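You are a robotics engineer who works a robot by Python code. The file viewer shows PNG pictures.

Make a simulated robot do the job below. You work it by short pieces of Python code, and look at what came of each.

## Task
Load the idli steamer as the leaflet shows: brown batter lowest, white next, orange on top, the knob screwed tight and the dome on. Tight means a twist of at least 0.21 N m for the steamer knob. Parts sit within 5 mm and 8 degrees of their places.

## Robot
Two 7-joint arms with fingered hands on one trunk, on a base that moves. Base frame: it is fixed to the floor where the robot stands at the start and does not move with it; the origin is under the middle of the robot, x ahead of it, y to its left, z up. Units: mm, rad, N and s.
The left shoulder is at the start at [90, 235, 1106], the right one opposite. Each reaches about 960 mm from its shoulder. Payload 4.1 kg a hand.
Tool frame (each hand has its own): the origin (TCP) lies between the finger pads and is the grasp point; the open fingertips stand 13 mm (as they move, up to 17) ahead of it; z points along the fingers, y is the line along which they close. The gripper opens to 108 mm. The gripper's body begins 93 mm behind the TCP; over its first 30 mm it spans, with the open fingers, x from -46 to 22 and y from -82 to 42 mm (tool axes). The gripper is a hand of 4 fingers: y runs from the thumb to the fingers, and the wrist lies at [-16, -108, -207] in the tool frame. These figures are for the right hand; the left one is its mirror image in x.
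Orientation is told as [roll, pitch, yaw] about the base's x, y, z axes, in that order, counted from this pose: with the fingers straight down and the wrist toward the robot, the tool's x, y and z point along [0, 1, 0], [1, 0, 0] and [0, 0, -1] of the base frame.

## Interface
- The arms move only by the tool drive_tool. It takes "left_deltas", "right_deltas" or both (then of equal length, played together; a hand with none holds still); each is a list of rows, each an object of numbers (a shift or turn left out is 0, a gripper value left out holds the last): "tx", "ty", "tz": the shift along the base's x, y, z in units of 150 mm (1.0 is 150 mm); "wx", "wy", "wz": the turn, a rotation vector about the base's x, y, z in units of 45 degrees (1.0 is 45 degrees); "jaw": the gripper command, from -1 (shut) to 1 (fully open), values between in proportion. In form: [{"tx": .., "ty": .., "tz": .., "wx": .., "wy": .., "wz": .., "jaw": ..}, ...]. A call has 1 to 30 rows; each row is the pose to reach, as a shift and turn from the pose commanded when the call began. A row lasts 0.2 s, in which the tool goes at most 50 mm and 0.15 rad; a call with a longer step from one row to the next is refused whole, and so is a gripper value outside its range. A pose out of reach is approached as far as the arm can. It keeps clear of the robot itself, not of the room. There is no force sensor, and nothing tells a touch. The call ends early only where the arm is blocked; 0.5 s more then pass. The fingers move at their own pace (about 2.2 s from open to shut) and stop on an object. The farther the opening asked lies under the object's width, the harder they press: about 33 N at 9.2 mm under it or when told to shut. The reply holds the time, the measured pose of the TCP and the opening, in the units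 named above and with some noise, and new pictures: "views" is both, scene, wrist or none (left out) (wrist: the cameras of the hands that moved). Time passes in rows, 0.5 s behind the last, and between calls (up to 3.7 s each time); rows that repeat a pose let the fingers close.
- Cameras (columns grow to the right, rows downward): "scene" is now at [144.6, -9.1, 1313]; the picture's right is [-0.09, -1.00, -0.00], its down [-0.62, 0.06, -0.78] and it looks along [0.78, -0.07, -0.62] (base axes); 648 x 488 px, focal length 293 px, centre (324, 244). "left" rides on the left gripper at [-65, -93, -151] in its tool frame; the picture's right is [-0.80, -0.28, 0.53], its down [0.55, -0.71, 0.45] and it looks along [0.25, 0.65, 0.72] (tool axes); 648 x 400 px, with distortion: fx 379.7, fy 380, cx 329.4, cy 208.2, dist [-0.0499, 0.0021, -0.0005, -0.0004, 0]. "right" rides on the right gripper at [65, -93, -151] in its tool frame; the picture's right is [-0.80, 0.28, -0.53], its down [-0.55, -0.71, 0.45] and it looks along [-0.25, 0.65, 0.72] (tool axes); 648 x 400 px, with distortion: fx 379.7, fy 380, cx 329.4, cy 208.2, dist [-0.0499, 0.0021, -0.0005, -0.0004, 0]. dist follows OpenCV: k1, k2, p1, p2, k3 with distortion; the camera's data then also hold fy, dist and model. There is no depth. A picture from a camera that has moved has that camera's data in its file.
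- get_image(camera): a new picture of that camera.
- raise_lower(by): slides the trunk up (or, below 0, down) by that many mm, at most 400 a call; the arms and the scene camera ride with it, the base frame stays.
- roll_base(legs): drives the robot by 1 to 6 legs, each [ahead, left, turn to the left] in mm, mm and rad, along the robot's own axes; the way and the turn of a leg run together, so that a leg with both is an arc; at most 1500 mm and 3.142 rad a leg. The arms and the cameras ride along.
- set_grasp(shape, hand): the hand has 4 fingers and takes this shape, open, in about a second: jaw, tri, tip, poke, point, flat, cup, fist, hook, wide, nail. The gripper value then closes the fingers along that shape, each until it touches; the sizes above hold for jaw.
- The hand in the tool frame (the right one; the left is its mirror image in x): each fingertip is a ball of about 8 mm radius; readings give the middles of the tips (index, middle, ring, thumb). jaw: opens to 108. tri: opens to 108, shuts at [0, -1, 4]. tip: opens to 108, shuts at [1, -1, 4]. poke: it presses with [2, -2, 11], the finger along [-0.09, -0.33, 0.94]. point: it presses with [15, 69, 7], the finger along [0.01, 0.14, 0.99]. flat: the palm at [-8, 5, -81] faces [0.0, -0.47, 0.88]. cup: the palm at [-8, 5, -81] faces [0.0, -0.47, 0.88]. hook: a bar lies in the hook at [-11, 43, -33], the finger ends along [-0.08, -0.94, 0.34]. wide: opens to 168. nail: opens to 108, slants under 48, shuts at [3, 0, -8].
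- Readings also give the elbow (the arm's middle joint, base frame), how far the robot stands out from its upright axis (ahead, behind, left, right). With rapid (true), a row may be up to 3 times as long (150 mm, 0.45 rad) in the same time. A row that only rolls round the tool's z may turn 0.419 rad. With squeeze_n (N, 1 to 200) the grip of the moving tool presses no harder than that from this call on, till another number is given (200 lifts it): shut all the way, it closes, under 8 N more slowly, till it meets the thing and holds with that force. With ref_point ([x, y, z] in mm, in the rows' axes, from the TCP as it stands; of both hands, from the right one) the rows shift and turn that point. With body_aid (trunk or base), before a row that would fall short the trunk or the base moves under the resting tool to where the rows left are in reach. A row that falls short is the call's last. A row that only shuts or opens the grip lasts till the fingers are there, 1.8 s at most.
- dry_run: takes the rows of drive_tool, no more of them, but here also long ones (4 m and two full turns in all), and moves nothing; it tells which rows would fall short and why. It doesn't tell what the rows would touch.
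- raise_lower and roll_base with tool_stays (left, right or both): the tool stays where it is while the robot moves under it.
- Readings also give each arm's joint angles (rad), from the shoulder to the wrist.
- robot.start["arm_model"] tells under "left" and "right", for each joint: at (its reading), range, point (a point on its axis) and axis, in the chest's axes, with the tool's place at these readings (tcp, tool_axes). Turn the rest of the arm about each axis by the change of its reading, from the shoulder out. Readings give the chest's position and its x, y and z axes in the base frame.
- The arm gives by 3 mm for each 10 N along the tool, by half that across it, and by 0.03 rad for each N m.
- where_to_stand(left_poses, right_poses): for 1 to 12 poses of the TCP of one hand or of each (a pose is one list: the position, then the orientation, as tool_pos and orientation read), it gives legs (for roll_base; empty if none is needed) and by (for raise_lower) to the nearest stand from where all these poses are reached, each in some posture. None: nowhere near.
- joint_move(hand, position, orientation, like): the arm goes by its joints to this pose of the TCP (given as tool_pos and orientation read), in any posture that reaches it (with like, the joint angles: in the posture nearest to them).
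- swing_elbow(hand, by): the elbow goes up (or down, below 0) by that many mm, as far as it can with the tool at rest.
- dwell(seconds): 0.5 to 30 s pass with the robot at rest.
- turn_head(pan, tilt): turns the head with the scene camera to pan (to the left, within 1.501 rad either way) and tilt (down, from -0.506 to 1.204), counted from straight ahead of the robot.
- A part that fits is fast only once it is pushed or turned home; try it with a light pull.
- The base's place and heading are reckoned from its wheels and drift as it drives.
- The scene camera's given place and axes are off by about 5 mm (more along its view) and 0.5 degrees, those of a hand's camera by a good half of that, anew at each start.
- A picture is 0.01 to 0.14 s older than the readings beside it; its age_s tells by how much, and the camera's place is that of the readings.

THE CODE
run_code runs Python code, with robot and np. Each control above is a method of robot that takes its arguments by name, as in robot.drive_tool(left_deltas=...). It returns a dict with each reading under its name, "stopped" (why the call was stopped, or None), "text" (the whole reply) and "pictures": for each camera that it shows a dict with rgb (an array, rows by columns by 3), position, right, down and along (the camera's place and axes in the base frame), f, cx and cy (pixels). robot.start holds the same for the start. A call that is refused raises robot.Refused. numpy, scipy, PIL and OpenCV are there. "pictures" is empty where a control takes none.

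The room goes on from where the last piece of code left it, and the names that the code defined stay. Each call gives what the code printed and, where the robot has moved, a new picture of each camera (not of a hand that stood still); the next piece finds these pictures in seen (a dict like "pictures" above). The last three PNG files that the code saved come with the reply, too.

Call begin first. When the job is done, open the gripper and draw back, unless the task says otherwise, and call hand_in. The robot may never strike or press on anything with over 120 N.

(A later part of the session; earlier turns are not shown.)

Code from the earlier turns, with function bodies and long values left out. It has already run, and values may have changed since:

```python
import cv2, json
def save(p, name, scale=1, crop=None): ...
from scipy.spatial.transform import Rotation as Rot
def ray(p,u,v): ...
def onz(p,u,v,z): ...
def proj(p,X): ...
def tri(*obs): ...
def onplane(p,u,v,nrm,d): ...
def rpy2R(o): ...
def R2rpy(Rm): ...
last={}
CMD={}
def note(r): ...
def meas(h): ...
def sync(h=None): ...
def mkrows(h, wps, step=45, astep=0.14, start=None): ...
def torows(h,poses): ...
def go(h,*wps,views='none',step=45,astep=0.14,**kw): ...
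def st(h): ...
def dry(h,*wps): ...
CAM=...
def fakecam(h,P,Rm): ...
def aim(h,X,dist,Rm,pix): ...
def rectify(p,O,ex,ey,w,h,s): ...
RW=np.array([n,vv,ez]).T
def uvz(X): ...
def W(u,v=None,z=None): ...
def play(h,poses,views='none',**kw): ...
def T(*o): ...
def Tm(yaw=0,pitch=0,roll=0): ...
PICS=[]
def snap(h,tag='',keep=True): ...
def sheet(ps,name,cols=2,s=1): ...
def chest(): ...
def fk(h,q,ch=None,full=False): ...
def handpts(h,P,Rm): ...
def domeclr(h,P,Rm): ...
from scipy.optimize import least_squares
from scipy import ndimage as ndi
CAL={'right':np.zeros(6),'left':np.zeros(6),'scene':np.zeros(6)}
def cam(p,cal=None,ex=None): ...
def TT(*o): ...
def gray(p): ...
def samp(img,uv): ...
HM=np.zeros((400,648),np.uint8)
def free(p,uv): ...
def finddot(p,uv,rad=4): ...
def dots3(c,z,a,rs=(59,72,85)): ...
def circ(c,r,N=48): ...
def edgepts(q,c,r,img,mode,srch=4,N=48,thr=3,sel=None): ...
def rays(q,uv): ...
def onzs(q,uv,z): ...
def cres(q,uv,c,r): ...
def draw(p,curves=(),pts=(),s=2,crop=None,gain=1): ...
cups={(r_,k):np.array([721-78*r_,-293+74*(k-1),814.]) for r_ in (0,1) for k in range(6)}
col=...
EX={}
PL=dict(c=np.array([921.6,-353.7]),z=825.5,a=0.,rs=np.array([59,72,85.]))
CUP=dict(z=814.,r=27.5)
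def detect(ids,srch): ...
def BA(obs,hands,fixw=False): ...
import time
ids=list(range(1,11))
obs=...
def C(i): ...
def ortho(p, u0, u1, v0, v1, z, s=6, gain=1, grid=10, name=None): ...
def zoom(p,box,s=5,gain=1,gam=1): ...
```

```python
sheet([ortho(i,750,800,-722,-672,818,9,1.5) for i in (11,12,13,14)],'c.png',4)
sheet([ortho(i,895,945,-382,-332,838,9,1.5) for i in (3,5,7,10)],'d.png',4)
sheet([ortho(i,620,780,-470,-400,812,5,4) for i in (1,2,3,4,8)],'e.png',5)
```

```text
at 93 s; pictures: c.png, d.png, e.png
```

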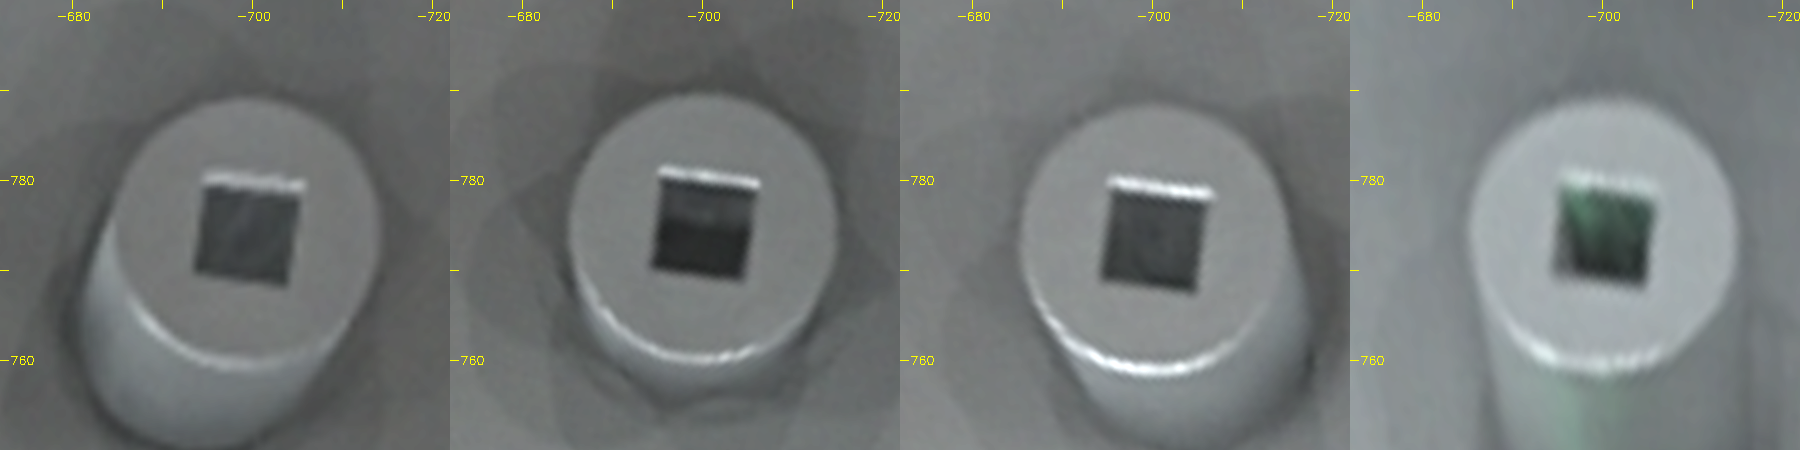

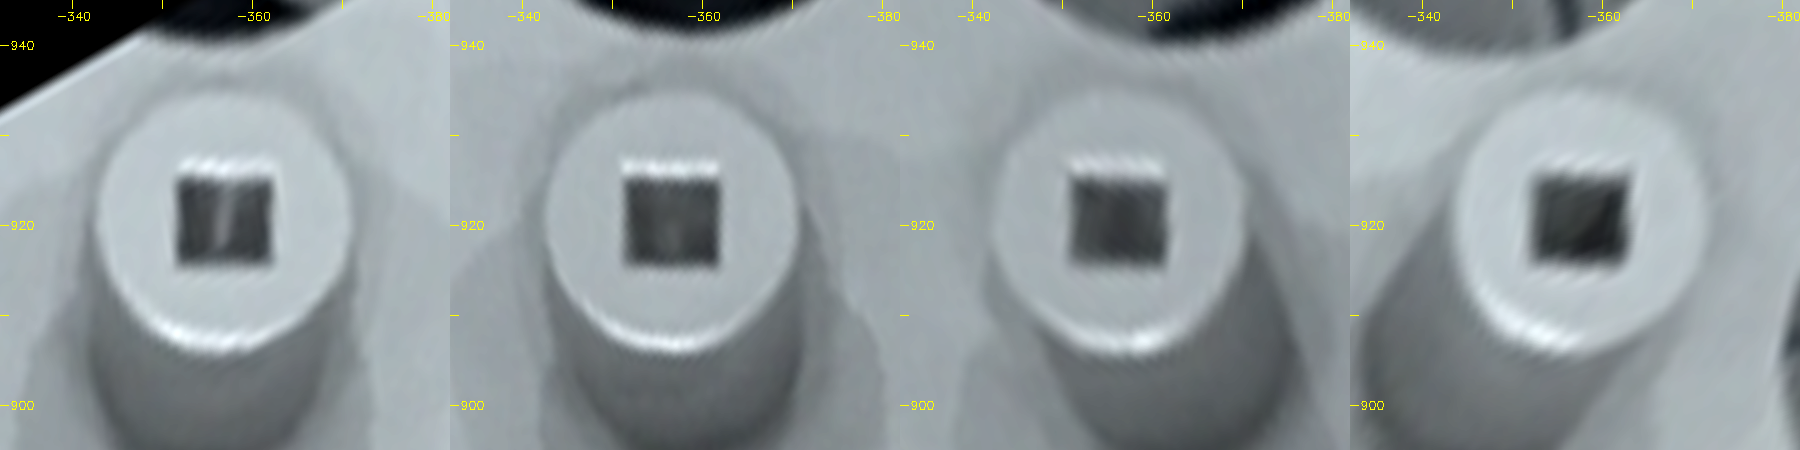

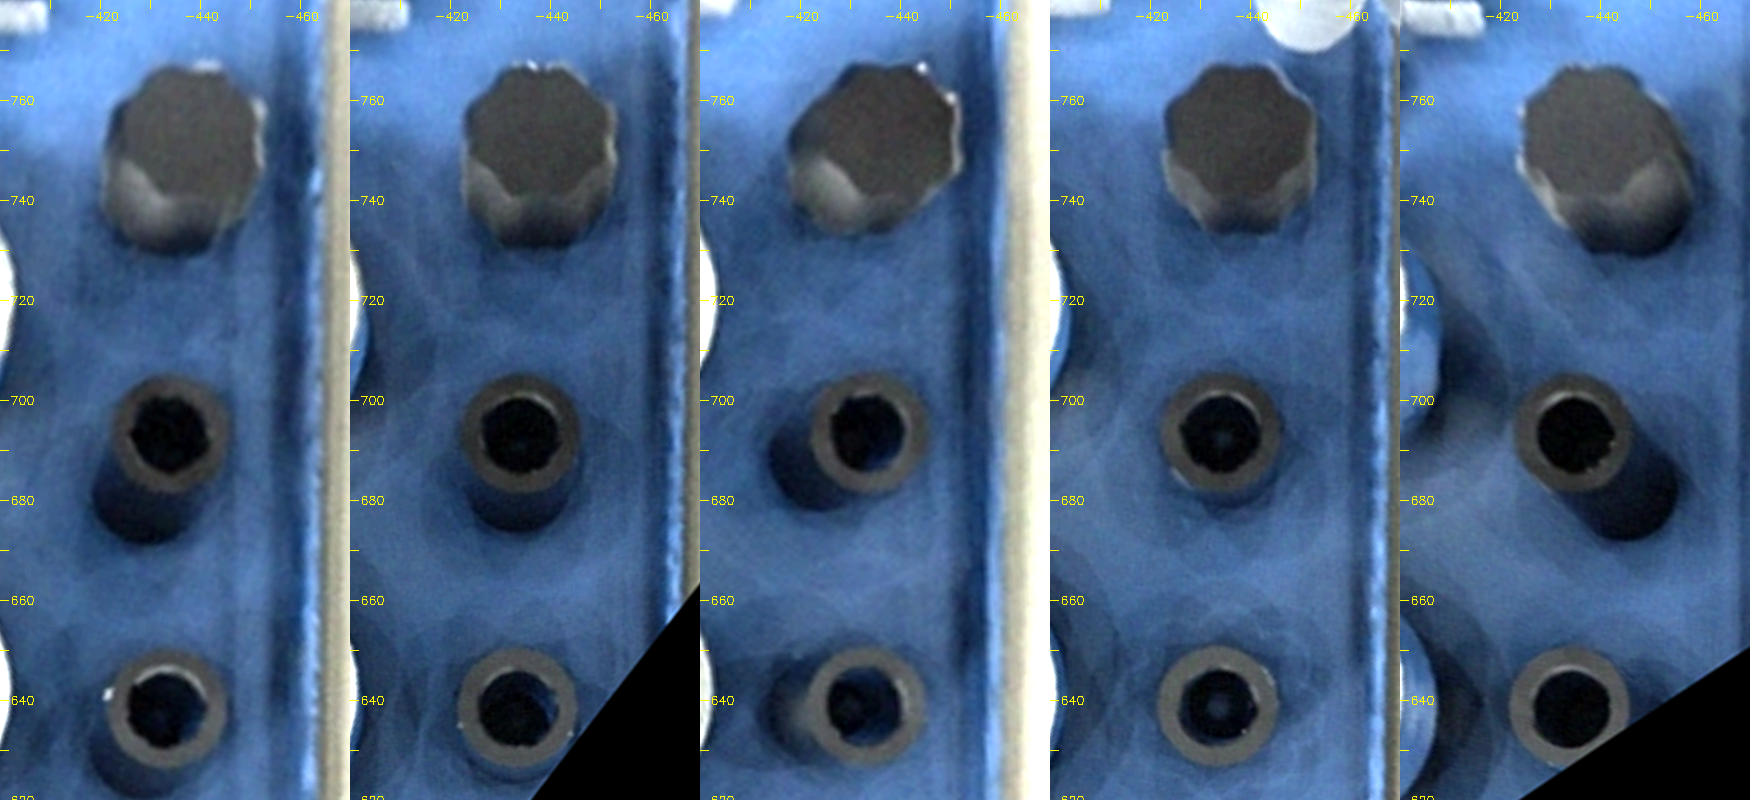

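```python
def fitcirc(ids,c,r,mode,srchs=(5,3,2),chan=None,fix=(),sel=None,thr=3,N=64,show=None):
    x=np.array([*c,r],float);fr=[i for i in range(4) if i not in fix]
    qs=[C(i) if isinstance(i,(int,np.integer)) else cam(i) for i in ids]
    for s_ in srchs:
        E=[edgepts(q,x[:3],x[3],gray(q) if chan is None else q['rgb'][...,chan].astype(np.float32),mode,s_,N,thr,(lambda X:sel(X,q)) if sel else None) for q in qs]
        def f(y):
            z=x.copy();z[fr]=y;return np.concatenate([cres(q,e,z[:3],z[3]) for q,e in zip(qs,E) if len(e)])
        s=least_squares(f,x[fr],loss='soft_l1',f_scale=0.4);x[fr]=s.x
    print(x,'n',[len(e) for e in E],'med res %.2f'%np.median(abs(s.fun)))
    if show: sheet([draw(q0,[circ(x[:3],x[3])],[e],1.5) for q0,e in zip([PICS[i] if isinstance(i,(int,np.integer)) else i for i in ids],E)][:4],show)
    return x
far=lambda X,q:((X-X.mean(0))[:,:2]@(X.mean(0)-q['position'])[:2])>0
near=lambda X,q:~far(X,q)
pid=[1,3,4,5,6,7,8,10]
for d in [(56,0),(-56,0),(0,56),(0,-56)]:
    fitcirc(pid,[920+d[0],-356.7+d[1],824],24.5,'up',fix=(2,),sel=near)
fitcirc(pid,[920,-356.7,824],96,'down',fix=(2,),sel=far)
fitcirc(pid,[920,-356.7,790],96,'down',sel=near,srchs=(6,3,2))
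fitcirc([11,12,13,14],[774,-700,842],135,'down',srchs=(10,5,2),sel=far,show='a.png')
```

```text
[ 980.9 -357.4  824.    25.3] n [32, 9, 13, 32, 26, 22, 32, 32] med res 0.02
[ 858.9 -356.1  824.    25.2] n [32, 32, 32, 32, 32, 32, 32, 32] med res 0.01
[ 920.5 -295.8  824.    25.2] n [32, 27, 0, 32, 32, 32, 32, 32] med res 0.01
[ 919.2 -417.7  824.    25.2] n [32, 32, 32, 32, 32, 32, 23, 32] med res 0.01
[ 919.6 -356.7  824.    99. ] n [20, 10, 7, 26, 17, 18, 19, 20] med res 0.04
[ 919.9 -356.7  788.    99.1] n [31, 29, 27, 25, 31, 29, 27, 31] med res 0.05
[ 775.1 -699.9  844.8  128.7] n [26, 13, 16, 32] med res 0.21
at 93 s; pictures: a.png
```

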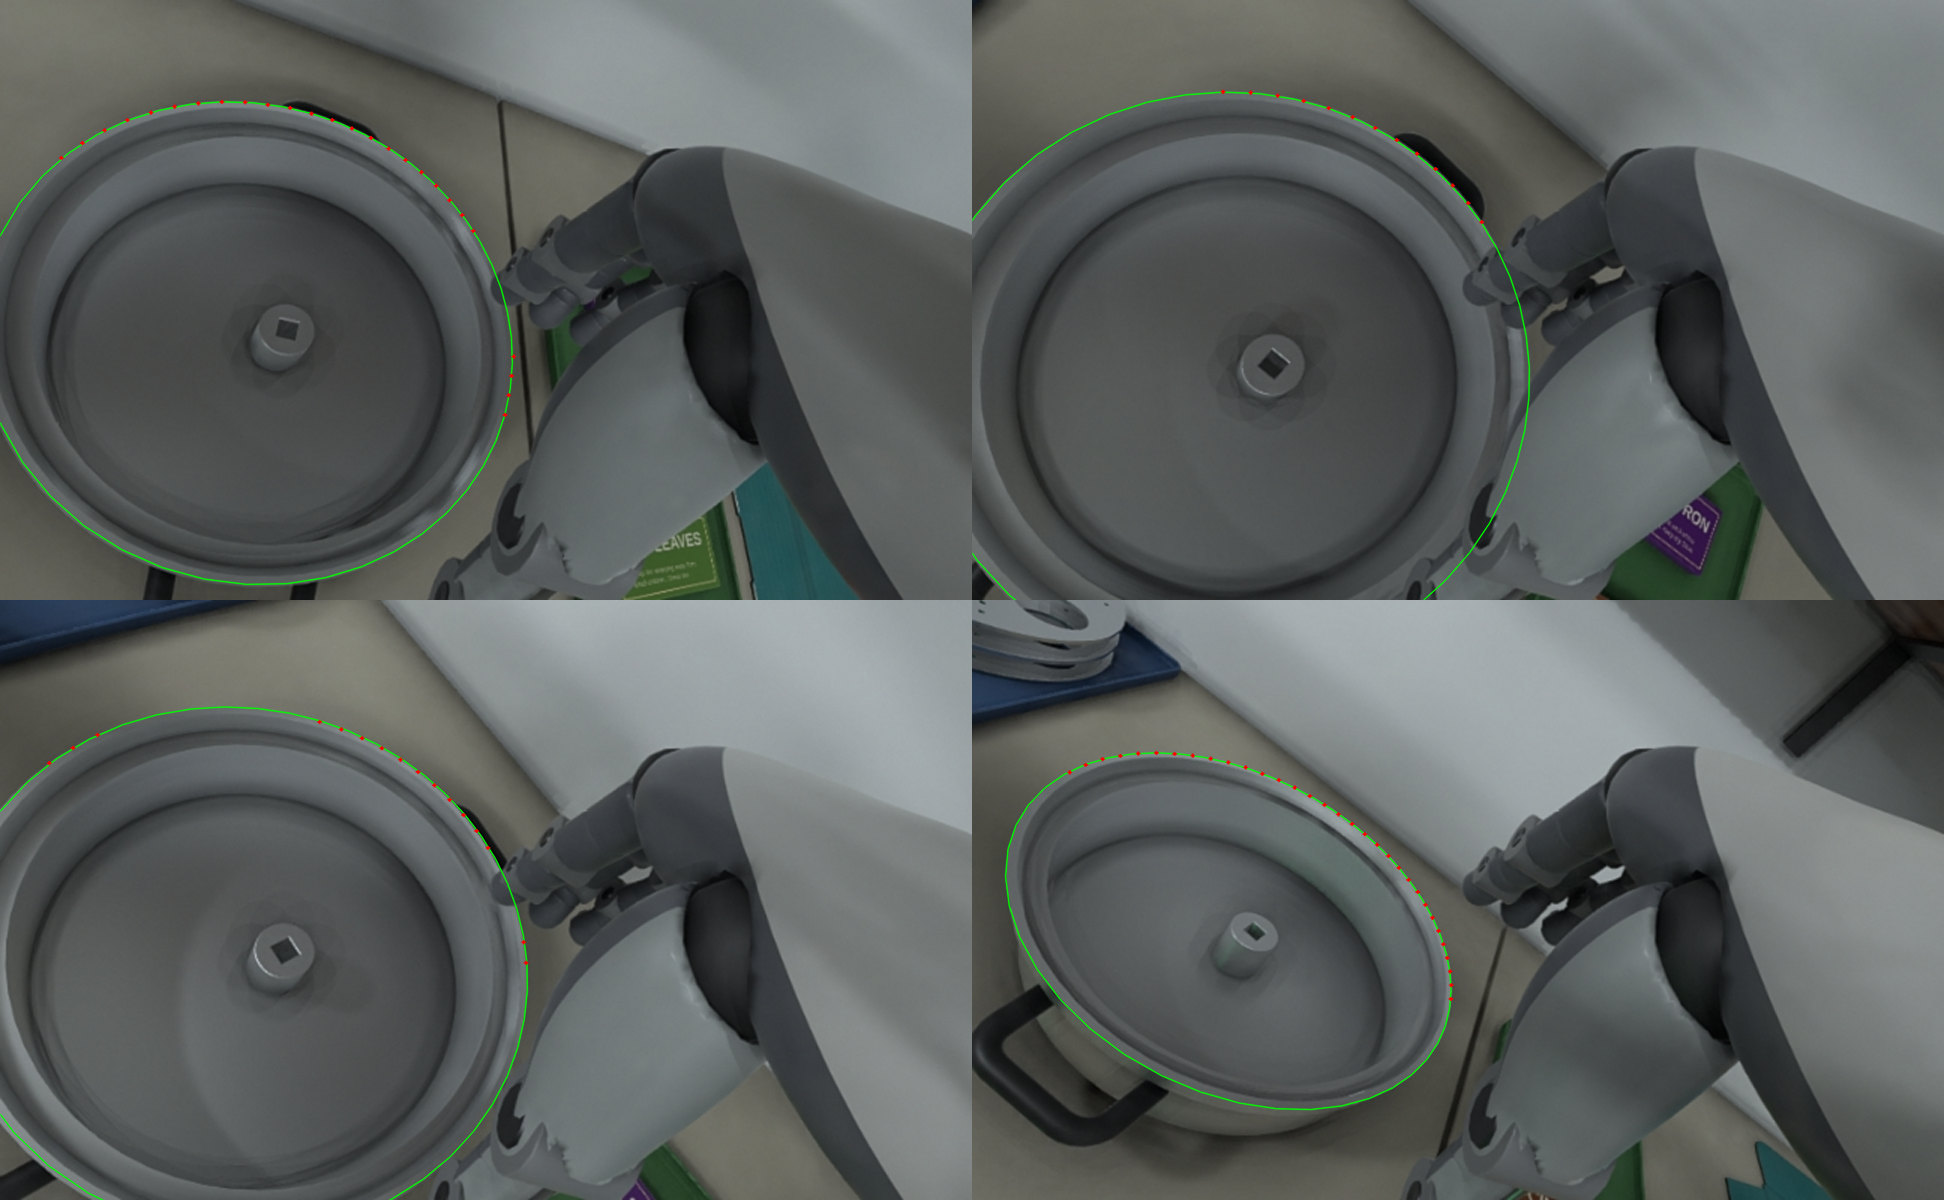

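```python
note(robot.raise_lower(by=110));sync()
def dry(h,*wps,full=False):
    poses=mkrows(h,wps,step=1e4,astep=10)
    r=robot.dry_run(**{h+'_deltas':torows(h,poses)});t=r['text'].split('\n')[0];print(t);return t.startswith('every')
views=[(W(680,-150,812),440,Tm(0,0.2),(470,220)),(W(720,-330,810),400,Tm(0),(470,190)),(W(760,-380,810),380,Tm(0.5,0.1),(470,200)),(W(830,-400,810),400,Tm(0.2,-0.3,0.2),(470,200)),(W(800,-420,810),440,Tm(-0.5,0.1,0.0),(420,200)),(W(776,-699,815),360,Tm(-0.3,0.1),(460,220)),(W(776,-699,815),360,Tm(-0.8,-0.1),(460,220))]
wps=[(aim('left',*[X,d,Rm,px]),Rm) for X,d,Rm,px in views]
for P,Rm in wps: print(uvz(P),domeclr('left',P,Rm))
dry('left',*wps)
```

```text
[ 604.6  -71.4 1064.9] (np.float64(31.234959713812486), np.float64(1041.2349597138125))
[ 594.6 -236.3  994.5] (np.float64(30.277812847852942), np.float64(984.4813272075471))
[ 639.  -346.9  992.2] (np.float64(62.586714409972245), np.float64(975.2389669276703))
[ 650.5 -386.5  968.9] (np.float64(94.41304190045025), np.float64(940.1685438856044))
[ 696.5 -311.2 1032.3] (np.float64(51.23860484396721), np.float64(1015.4042839693598))
[ 727.2 -611.7  984.2] (np.float64(292.799814752076), np.float64(967.2327492767407))
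[ 752.6 -575.9  966.4] (np.float64(213.95851238553666), np.float64(949.4719648849508))
every row is in reach
at 95 s; pictures: scene, right, left
```

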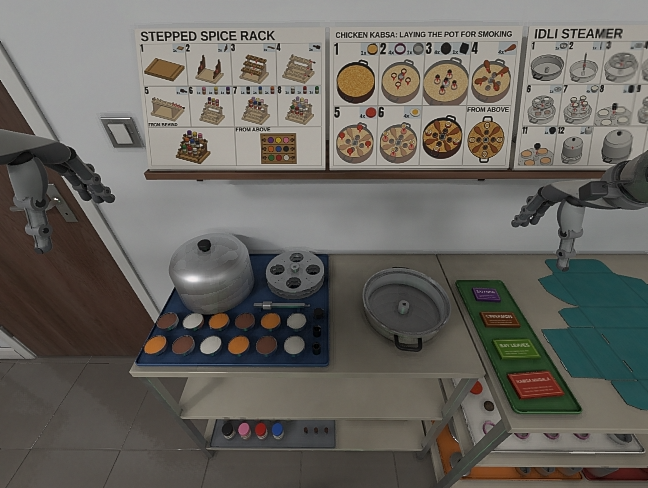

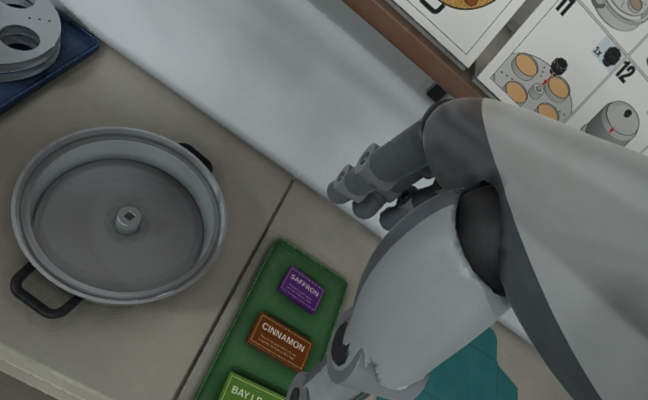

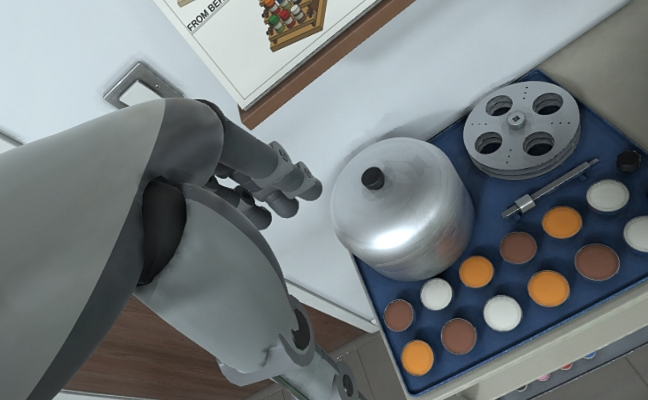

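```python
ps=[snap('left','l1')]
for P,Rm in wps:
    go('left',(P,Rm));note(robot.dwell(seconds=0.5));st('left');ps.append(snap('left','tray'))
sheet(ps[1:7],'a.png',2,1.3)
print([p['i'] for p in ps])
```

```text
left pos [ 599.5  101.8 1064.3] err [-0.7 -0.3 -0.6] rot err(deg) [-0.2  0.1  0.1] gap 107.8 q [0.538, 1.494, -0.628, 2.283, 1.105, -1.236, 0.988] elbow [207.1, 219.1, 1293.6]
left pos [636.5 -58.1 994.9] err [-0.7  0.9  0.4] rot err(deg) [-0.   0.1 -0.1] gap 107.8 q [0.571, 1.051, -0.918, 2.435, 0.443, -1.524, 1.332] elbow [300.8, 173.6, 1143.7]
left pos [ 710.7 -150.4  992. ] err [-0.2  2.1 -0.2] rot err(deg) [ 0.3  0.1 -0.1] gap 107.8 q [0.864, 0.641, -1.065, 2.161, 0.56, -1.99, 1.855] elbow [450.8, 74.5, 1122.1]
left pos [ 732.7 -185.9  967.1] err [-0.4  1.4 -1.8] rot err(deg) [ 0.2 -0.   0.1] gap 107.8 q [1.033, 0.555, -1.529, 2.079, 0.176, -1.969, 1.82] elbow [499.6, 35.8, 1148.7]
left pos [ 755.1 -103.8 1031.4] err [-0.9 -1.7 -0.9] rot err(deg) [0.2 0.1 0.1] gap 107.8 q [1.189, 1.054, -1.347, 2.091, 0.937, -1.028, 0.965] elbow [415.2, 160.4, 1289.0]
left pos [ 869.9 -381.1  984.1] err [-0.3  0.6 -0.1] rot err(deg) [0.3 0.1 0. ] gap 107.8 q [1.34, 0.267, -1.41, 1.506, 0.808, -1.258, 1.337] elbow [585.5, -79.8, 1225.2]
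left pos [ 886.  -337.6  966.4] err [ 1.5  2.6 -0. ] rot err(deg) [0.1 0.1 0.1] gap 107.8 q [1.255, 0.461, -1.466, 1.576, 0.731, -0.763, 0.904] elbow [556.5, -1.6, 1214.5]
[15, 16, 17, 18, 19, 20, 21, 22]
at 111 s; pictures: scene, left, a.png
```

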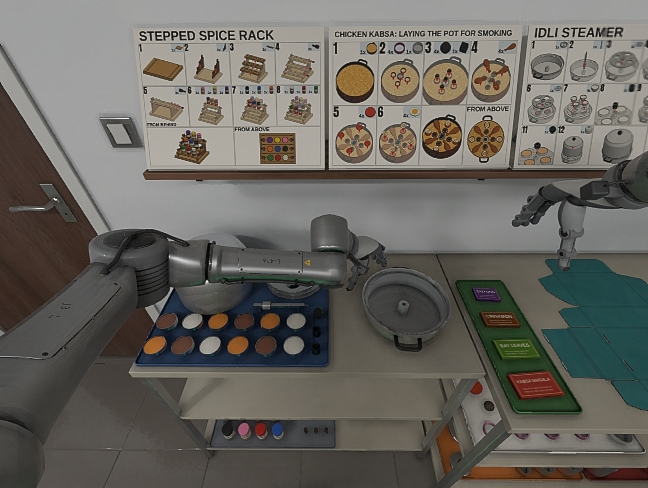

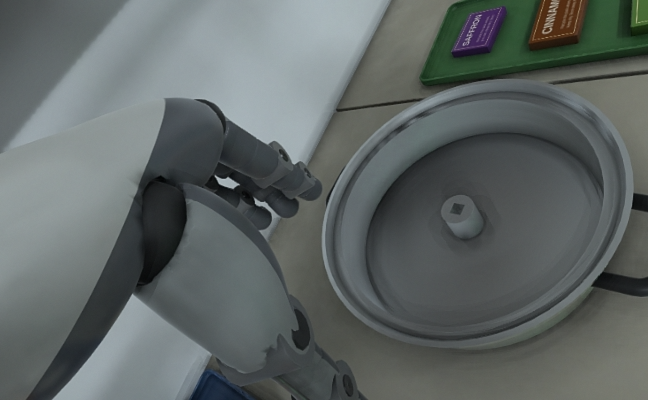

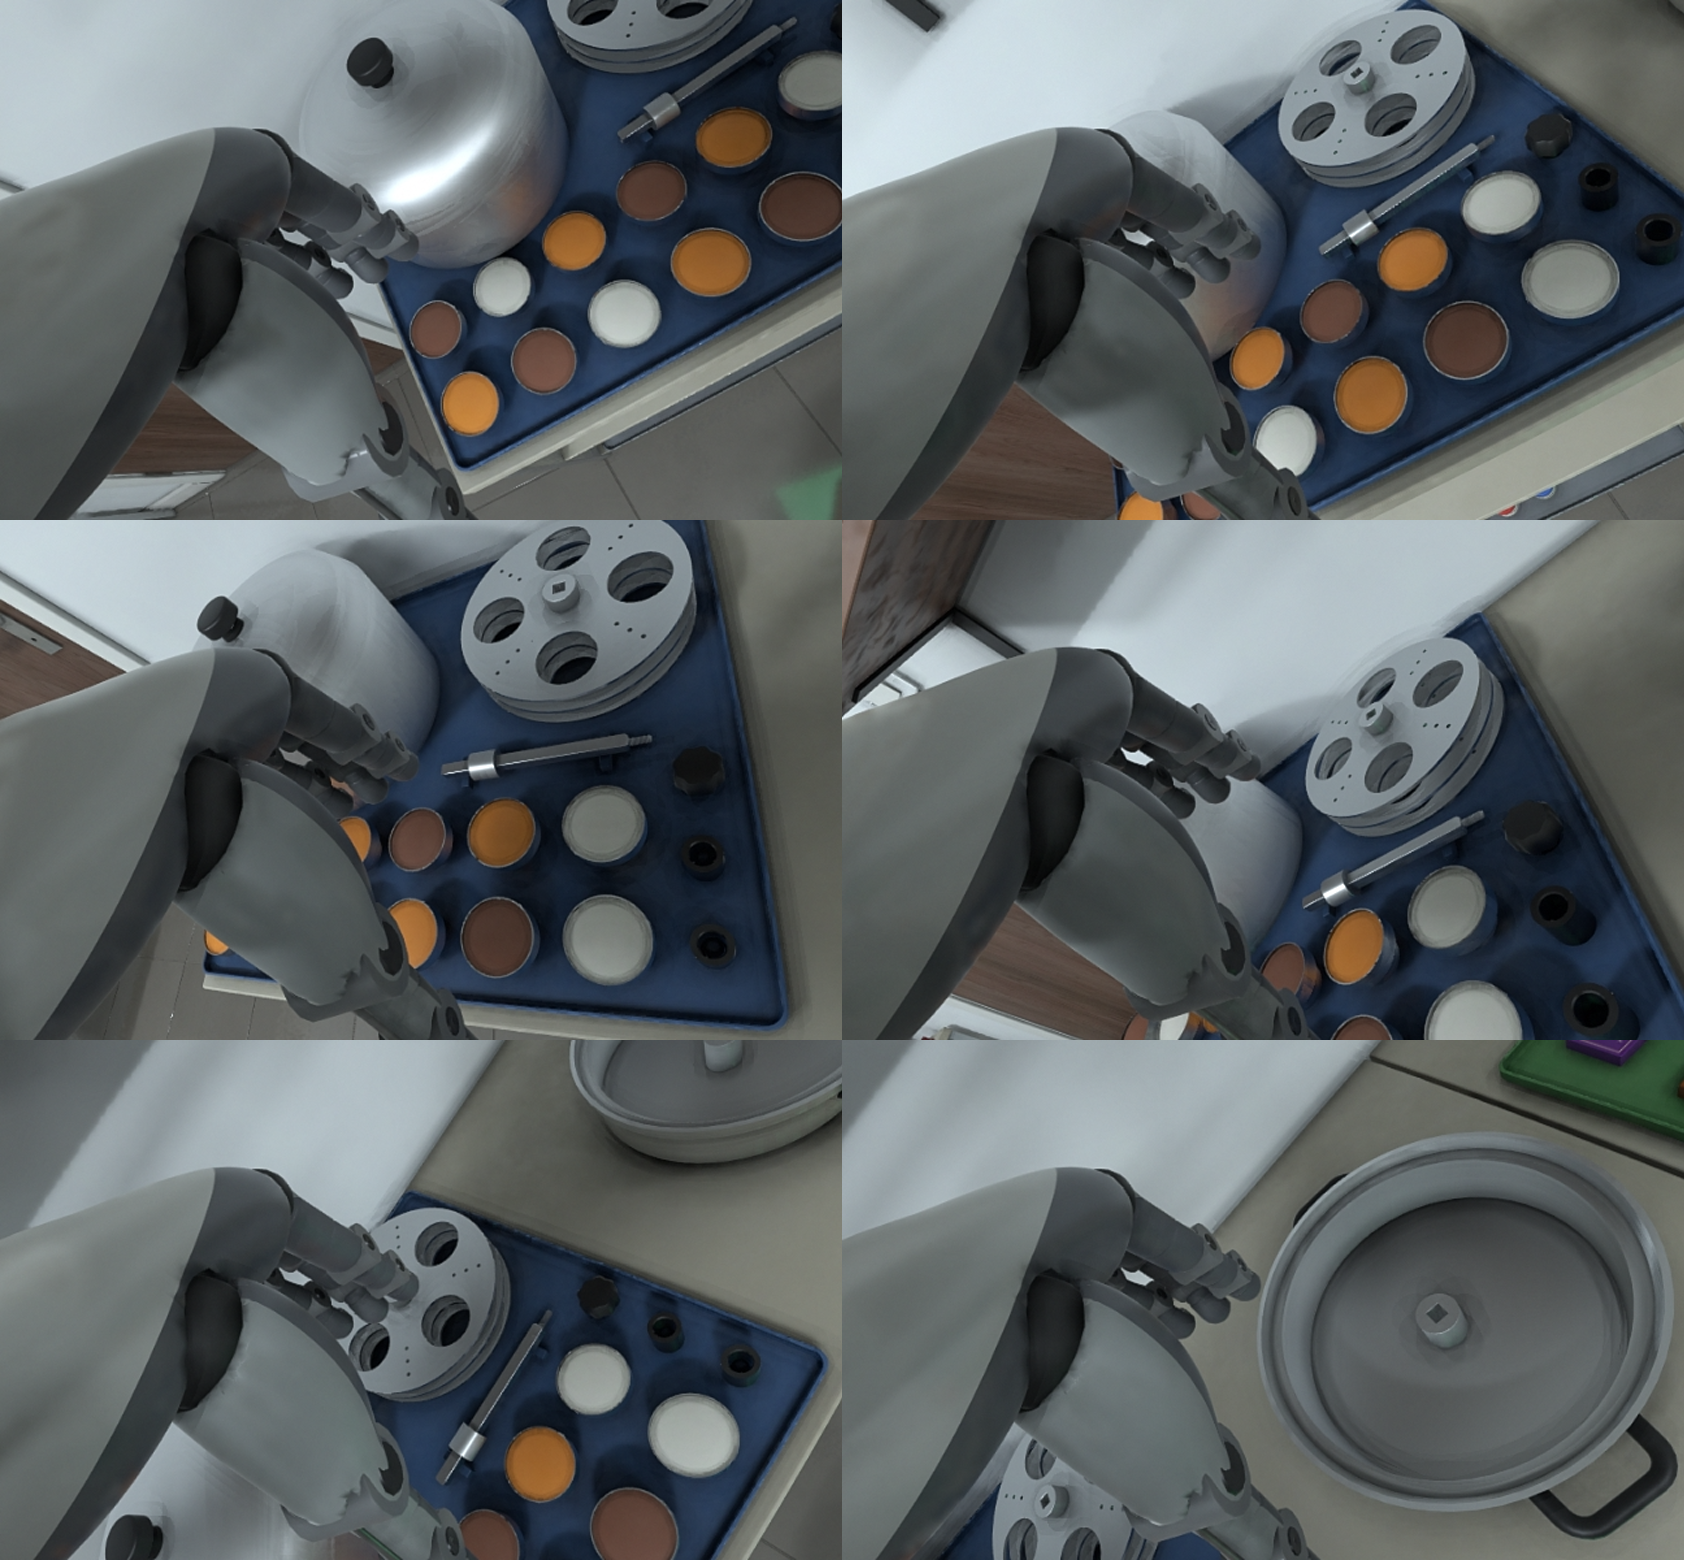

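```python
# rough left calibration from a few hand-picked points
man=[(17,(1356-842)/1.3,74/1.3,[920,-356.7,839]),(18,558/1.3,(587-520)/1.3,[920,-356.7,839]),(19,(1371-842)/1.3,(714-520)/1.3,[920,-356.7,839]),(21,(1438-842)/1.3,(1312-1040)/1.3,[774.2,-700,818]),(22,457,209,[774.2,-700,818]),
(16,733/1.3,138/1.3,cups[(0,1)]),(16,574/1.3,239/1.3,cups[(0,3)]),(17,(1466-842)/1.3,339/1.3,cups[(1,1)]),(18,497/1.3,(936-520)/1.3,cups[(1,1)]),(20,541/1.3,(1463-1040)/1.3,cups[(0,1)]),(17,(1259-842)/1.3,357/1.3,cups[(0,3)])]
s=least_squares(lambda x:np.concatenate([proj(cam(PICS[i],x),X)-[u,v] for i,u,v,X in man]+[x/np.array([3,3,4,.006,.006,.006])]),np.zeros(6),x_scale='jac');CAL['left']=s.x;print(s.x[:3],np.degrees(s.x[3:]).round(2).tolist(),s.fun)
ids=list(range(0,11))+[15,16,17,18,19,20]
for srch in (4,2):
    obs=detect(ids,srch);BA(obs,['right','left'])
for i in ids: print(i,len(obs[i]['d']),len(obs[i]['c']),EX[i][:3],np.degrees(EX[i][3:]).round(2).tolist())
for k in cups: print(k,col[k],cups[k])
sheet([ortho(i,750,800,-722,-672,818,9,1.5) for i in (11,12,21,22)],'c.png',4)
```

```text
[ 2.8  2.5 -1.9] [-0.21, 0.02, 0.48] [ 0.3 -1.2  1.5  0.8 -0.4 -0.   0.3  0.9  0.8 -1.  -0.5 -0.2 -0.5  1.6 -1.2 -0.4  0.4 -0.3  1.3  0.3 -1.7 -0.   0.9  0.8 -0.5 -0.6  0.   1.4]
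right [ 1.  -0.3  5.8] [-0.37, -0.02, -0.34] sd [0.8 0.8 0.9]
left [3.5 2.9 0.9] [-0.19, 0.15, 0.31] sd [1.  0.9 1. ]
{'c': array([ 920. , -356.6]), 'z': np.float64(824.3616209355143), 'a': np.float64(-0.010006522172501777), 'rs': array([57.8, 70.7, 83.6])} {'z': np.float64(814.7201409546647), 'r': np.float64(27.28011956452114)} sd [0.8 0.6 0.9]
[0.36, 0.21, 0.18, 0.17, 0.15, 0.15, 0.14, 0.1, 0.22, 0.22, 0.17, 0.57, 0.29, 0.24, 0.24, 0.26, 0.17]
right [ 1.  -0.2  5.8] [-0.36, -0.03, -0.34] sd [0.8 0.8 0.9]
left [3.6 2.9 1. ] [-0.2, 0.15, 0.3] sd [1.  0.9 1. ]
{'c': array([ 920. , -356.6]), 'z': np.float64(824.3159410579743), 'a': np.float64(-0.00984468523067973), 'rs': array([57.8, 70.7, 83.6])} {'z': np.float64(814.6513206933325), 'r': np.float64(27.28341230971712)} sd [0.8 0.6 0.9]
[0.4, 0.24, 0.16, 0.23, 0.22, 0.15, 0.14, 0.07, 0.25, 0.28, 0.25, 0.64, 0.29, 0.36, 0.34, 0.14, 0.15]
0 12 8 [-0.3  0.1 -0.7] [-0.01, 0.0, 0.05]
1 12 3 [0.1 0.5 0.2] [-0.02, 0.14, -0.05]
2 6 5 [1.1 0.7 0.9] [-0.02, 0.07, -0.02]
3 9 3 [-0.6  0.4 -0.1] [-0.1, -0.06, -0.01]
4 9 3 [-0.  -0.3 -0.1] [0.0, -0.05, -0.03]
5 12 0 [ 0.2 -0.3 -0.1] [0.03, 0.0, 0.04]
6 12 0 [-0.  -0.3 -0.2] [0.01, 0.03, 0.01]
7 11 2 [-0.6 -0.1 -0.2] [-0.01, -0.09, 0.05]
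8 12 3 [-0.1 -0.  -0.5] [-0.02, -0.0, 0.03]
9 6 5 [ 0.8 -0.   0.6] [0.05, 0.01, -0.06]
10 12 3 [-0.4 -0.2 -0. ] [0.03, -0.03, 0.0]
15 12 8 [ 0.2 -0.3  0.5] [-0.05, -0.08, -0.09]
16 3 8 [0.2 0.1 0.1] [-0.02, 0.0, 0.06]
17 12 5 [-0.1 -0.  -0.2] [0.08, -0.05, -0.01]
18 11 4 [ 0.2 -0.   0.7] [0.04, 0.08, 0.03]
19 12 2 [-0.8 -0.1 -0.1] [-0.01, -0.03, -0.01]
20 8 3 [ 0.6  0.3 -0.1] [-0.04, 0.15, -0.02]
(0, 0) w [ 719.8 -374.2  814.3]
(0, 1) o [ 721.6 -298.7  814.7]
(0, 2) b [ 722.3 -223.   814.7]
(0, 3) o [ 723.3 -147.   814.7]
(0, 4) w [723.4 -70.2 814.3]
(0, 5) b [724.8   4.5 814.7]
(1, 0) w [ 641.6 -373.4  814.3]
(1, 1) b [ 643.5 -297.9  814.7]
(1, 2) o [ 644.4 -222.1  814.7]
(1, 3) w [ 644.3 -145.4  814.3]
(1, 4) b [645.9 -70.5 814.7]
(1, 5) o [647.1   5.7 814.7]
at 111 s; pictures: c.png
```

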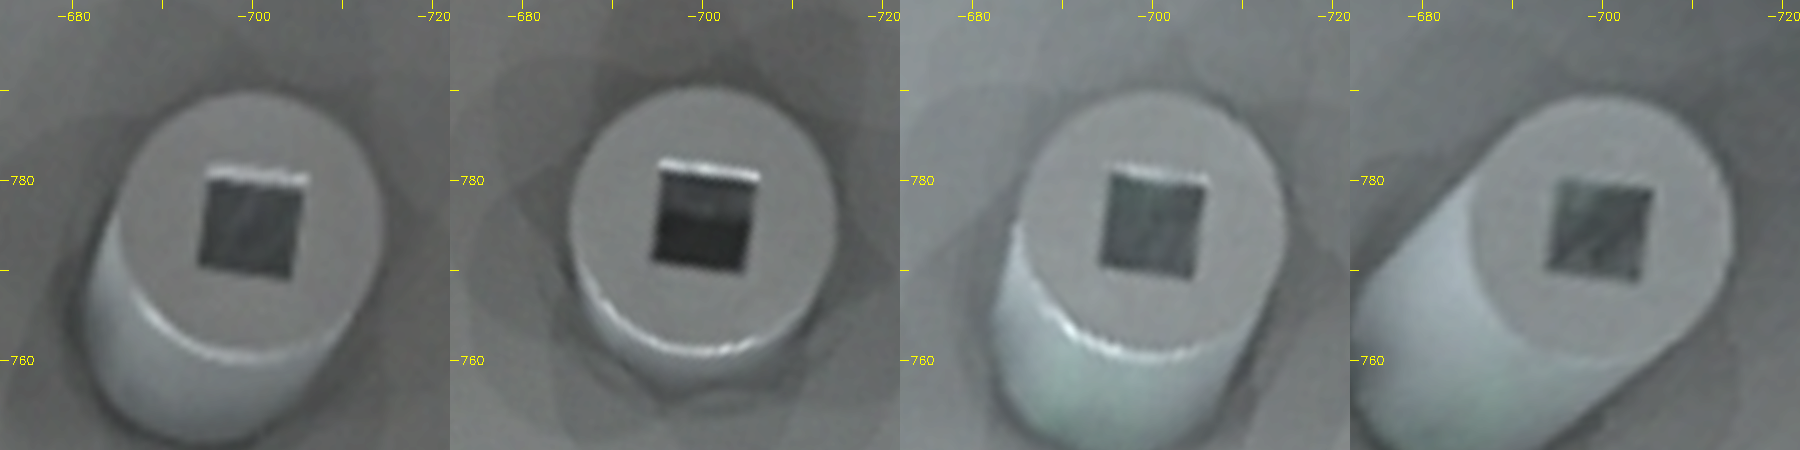

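```python
for r_ in (0,1):
    for k in range(6):
        if col[(r_,k)]=='w':
            ks=[j for j in range(6) if col[(r_,j)]!='w'];A=np.polyfit(ks,np.array([cups[(r_,j)] for j in ks]),1);cups[(r_,k)]=A[0]*k+A[1]
sheet([ortho(i,768,808,-420,-220,804,6,1.6) for i in (3,5,8,10,17,19,20)],'b.png',1)
```

```text
at 111 s; pictures: b.png
```

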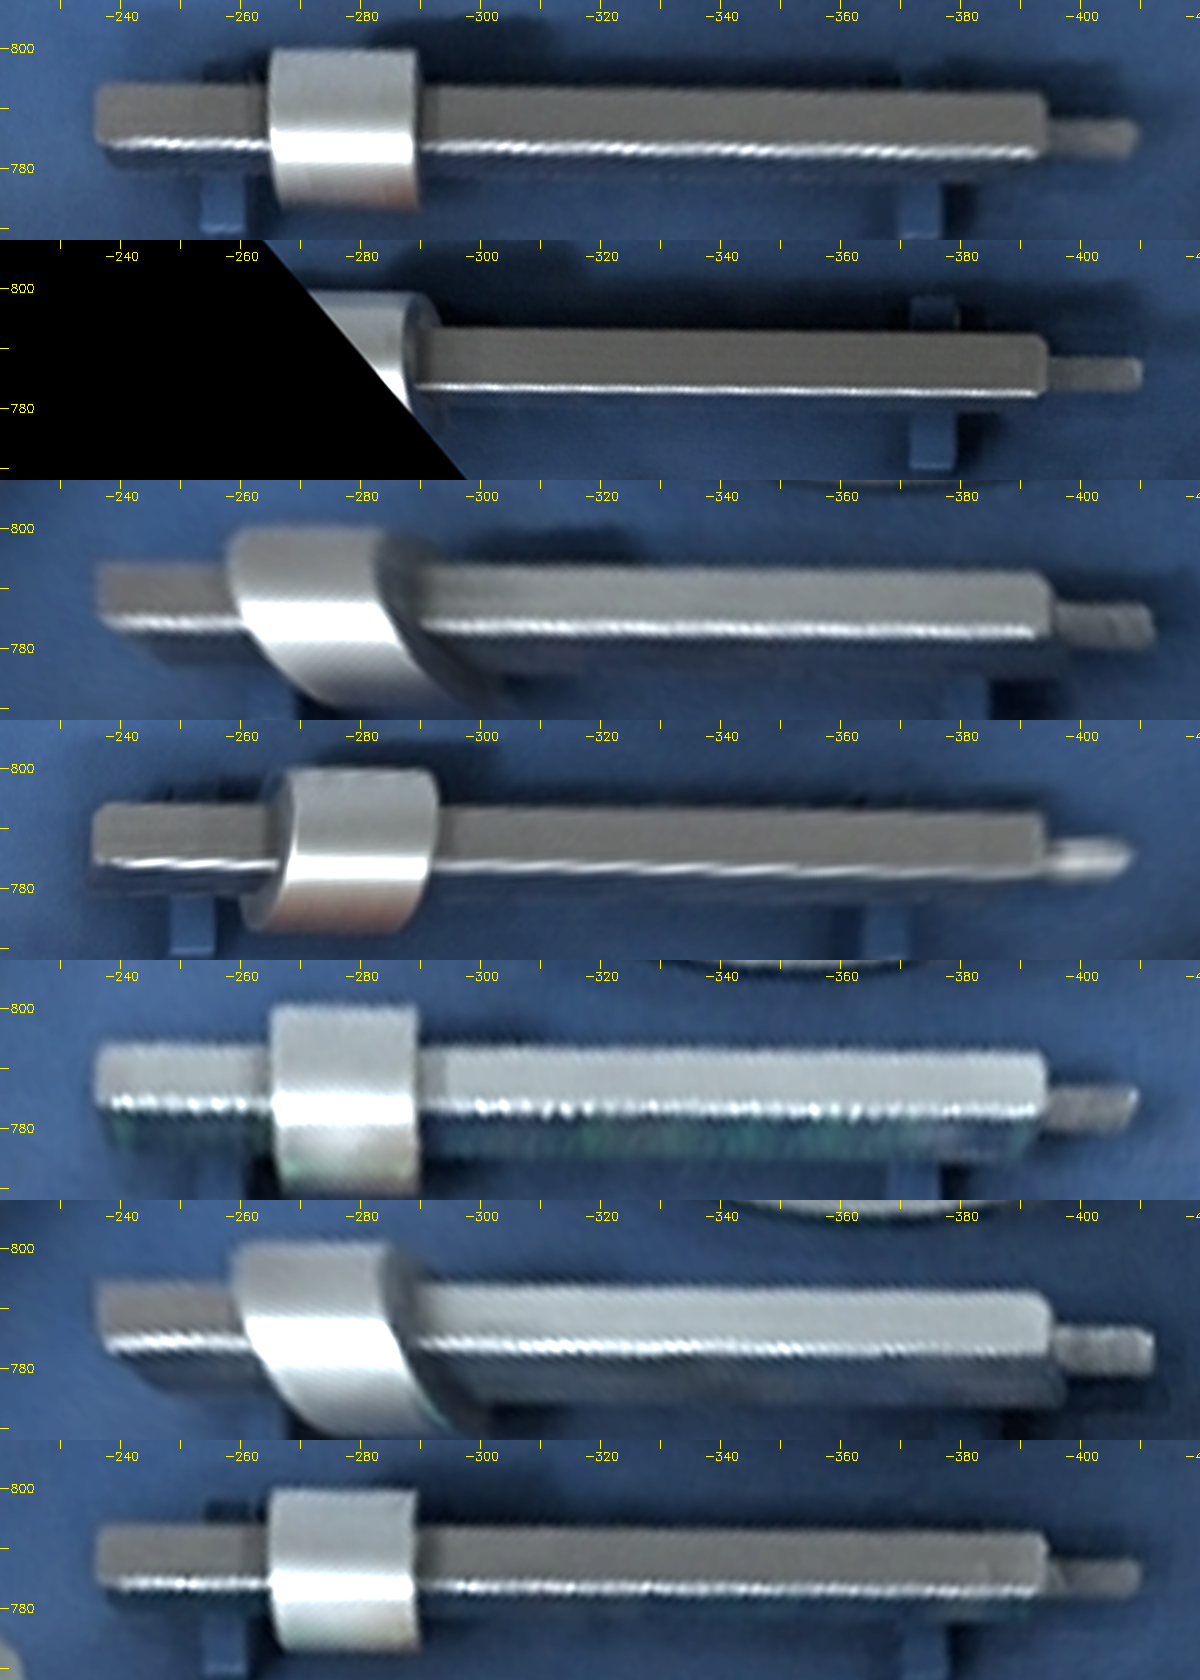

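```python
def J(gap): return float(np.clip(gap/54-1,-1,1))
Rins=Tm(-0.148,0,-1.40)
wps=[(W(740,-560,1030),Tm(-0.3)),(W(740,-600,1000),Tm(-0.148,0,-0.8)),(W(740,-640,980),Rins)]
dry('left',*wps)
Rv=Tm(0,0.35,0.1);P=aim('right',W(740,-600,980),330,Rv,(150,200));print(uvz(P),uvz(P+Rv@[-16,-108,-207]));dry('right',(P,Rv))
dry('left',(W(740,-560,1030),Tm(-0.3)),(W(788,-345,900),Tm(0,0,0.17)),(W(788,-345,803),Tm(0,0,0.17)),(W(788,-345,950),Tm(0,0,0.17)),(W(760,-520,1000),Tm(-0.148,0,-0.6)),(W(775,-700,1000),Rins),(W(775,-700,900),Rins))
```

```text
every row is in reach
[ 723.4 -720.9 1119.1] [ 692.1 -757.5 1348.2]
every row is in reach
every row is in reach
at 111 s; pictures: scene
```

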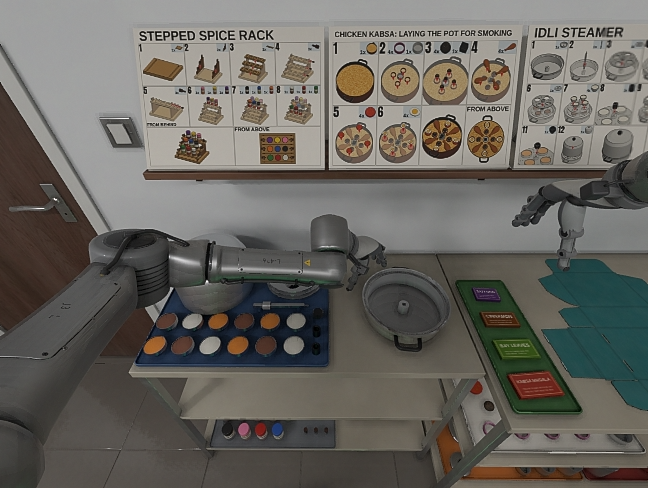

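```python
def st(h):
    p,Rm=meas(h);c,Cm=CMD[h]
    print(h,'uvz',uvz(p),'err',uvz(p-c),'rot',uvz(np.degrees(Rot.from_matrix(Rm@Cm.T).as_rotvec())),'gap',last[h+'_finger_gap'],'q',np.round(last[h+'_joint angles'],2).tolist(),'elb',uvz(last[h+'_elbow']).round())
go('left',*wps);st('left')
note(robot.set_grasp(shape='tri',hand='left'))
go('right',(P,Rv));st('right')
ps=[]
for g in (70,26):
    go('left',(None,None,J(g)));note(robot.dwell(seconds=0.5));print(last['left_finger_gap'],last['left_fingertips']);p=snap('right','hand');p['other']=meas('left');ps.append(p)
def toolview(p,pose,plane='yz',off=0,a=(-100,100),b=(-150,30),s=4,gain=1.6):
    P,Rm=pose;q=cam(p);P=uvz(P);Rm=RW.T@Rm
    ax={'yz':(1,2,0),'xz':(0,2,1)}[plane]
    im=rectify(q,P+Rm[:,ax[2]]*off+Rm[:,ax[0]]*a[0]+Rm[:,ax[1]]*b[0],Rm[:,ax[0]],Rm[:,ax[1]],a[1]-a[0],b[1]-b[0],s)
    im=np.clip(im*float(gain),0,255).astype(np.uint8)
    for x in range(int(np.ceil(a[0]/10)*10),a[1],10):
        for y in range(int(np.ceil(b[0]/10)*10),b[1],10): cv2.circle(im,(int((x-a[0])*s),int((y-b[0])*s)),2 if x==0 or y==0 else 1,(255,255,0),-1)
        if x%20==0: cv2.putText(im,str(x),(int((x-a[0])*s)-10,14),0,0.4,(255,255,0),1)
    for y in range(int(np.ceil(b[0]/20)*20),b[1],20): cv2.putText(im,str(y),(3,int((y-b[0])*s)+4),0,0.4,(255,255,0),1)
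    return im
sheet([toolview(p,p['other'],off=-9) for p in ps],'a.png')
```

```text
left uvz [ 740.8 -639.6  978.9] err [ 0.8  0.4 -1.1] rot [-0.1 -0.2 -0.2] gap 107.8 q [0.73, 0.29, -1.05, 1.38, 0.7, -0.07, 1.54] elb [ 427. -169. 1037.]
right uvz [ 724.4 -720.4 1118.7] err [ 0.9  0.5 -0.4] rot [-0.3  0.1  0.2] gap 104.7 q [1.47, 1.17, -1.42, 1.46, -1.49, 1.19, -2.5] elb [ 429. -961. 1385.]
69.9 [[-9.3, 42.1, 5.0], [10.8, 41.8, 3.7], [26.1, -6.3, -61.0], [5.5, -42.4, 2.4]]
26.2 [[-9.3, 20.8, 4.1], [9.5, 19.9, 4.0], [26.7, -7.0, -59.3], [1.4, -21.2, 4.0]]
at 122 s; pictures: scene, right, left, a.png
```

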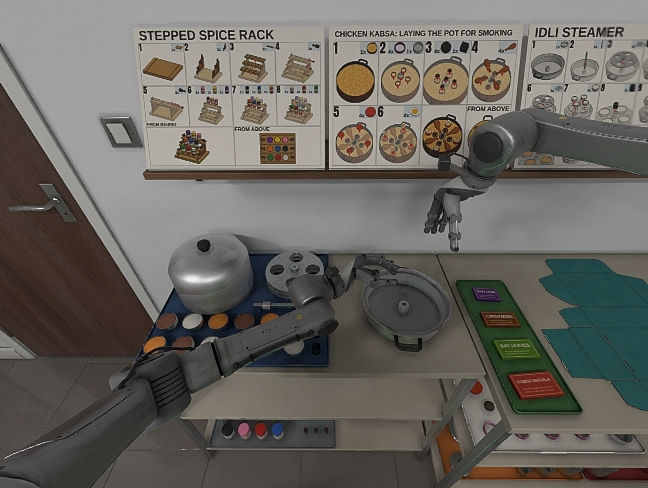

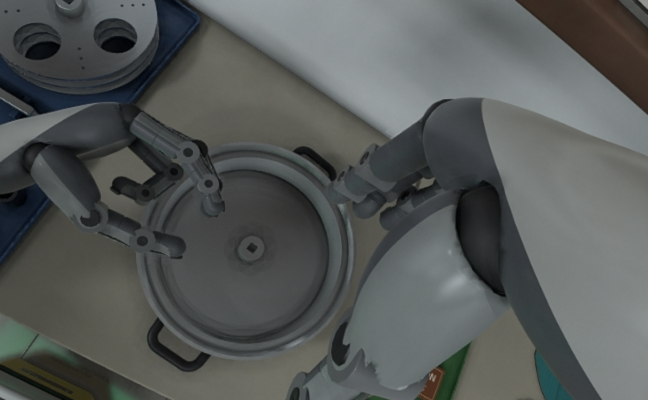

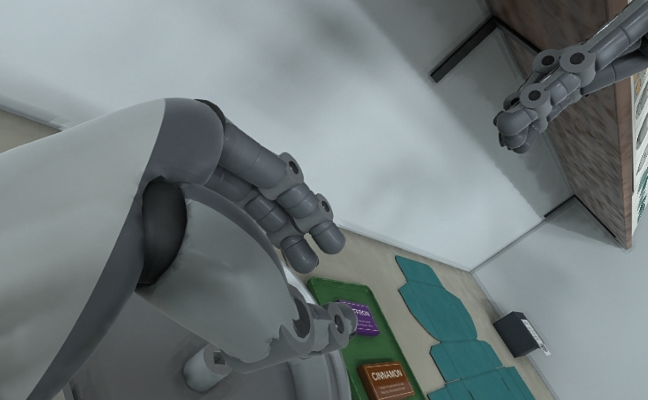

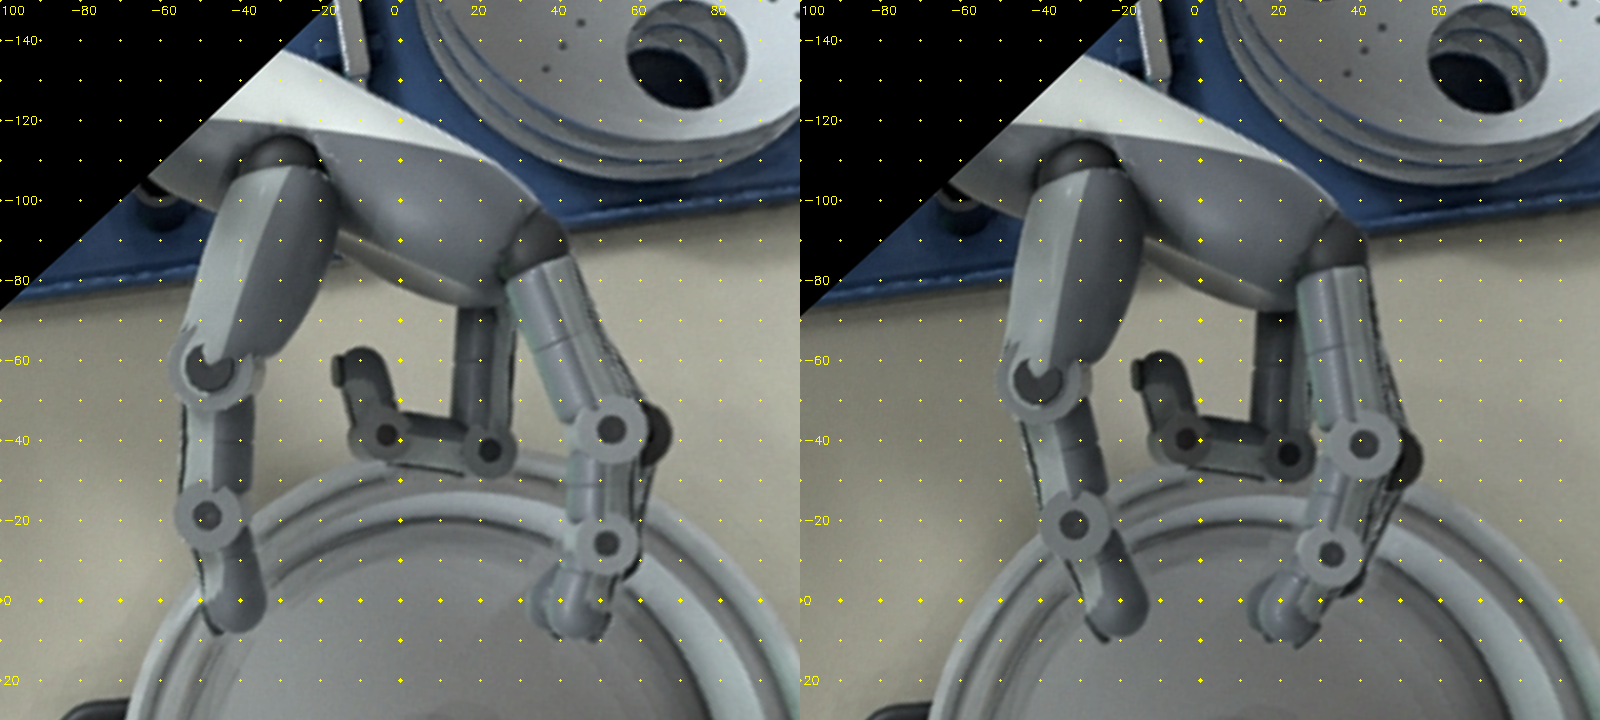

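```python
Pl,Rl=meas('left');q=cam(ps[-1]);print((RW.T@Rl).T@(q['position']-uvz(Pl)))
go('left',(W(690,-640,960),None,J(22)))
Pl,Rl=meas('left');Xt=Pl+Rl@[0,25,-15]
Rv=Tm(0,0.5,-0.05);P=aim('right',Xt,300,Rv,(190,250));print(uvz(P),uvz(P+Rv@[-16,-108,-207]),Rl.T@(P+Rv@CAM['right'][0]-Pl));dry('right',(P,Rv))
```

```text
[-315.   -40.4  -16. ]
[ 744.1 -682.1 1087.4] [ 748.8 -687.7 1321.3] [-291.2   37.2  -86.1]
every row is in reach
at 123 s; pictures: scene, left
```

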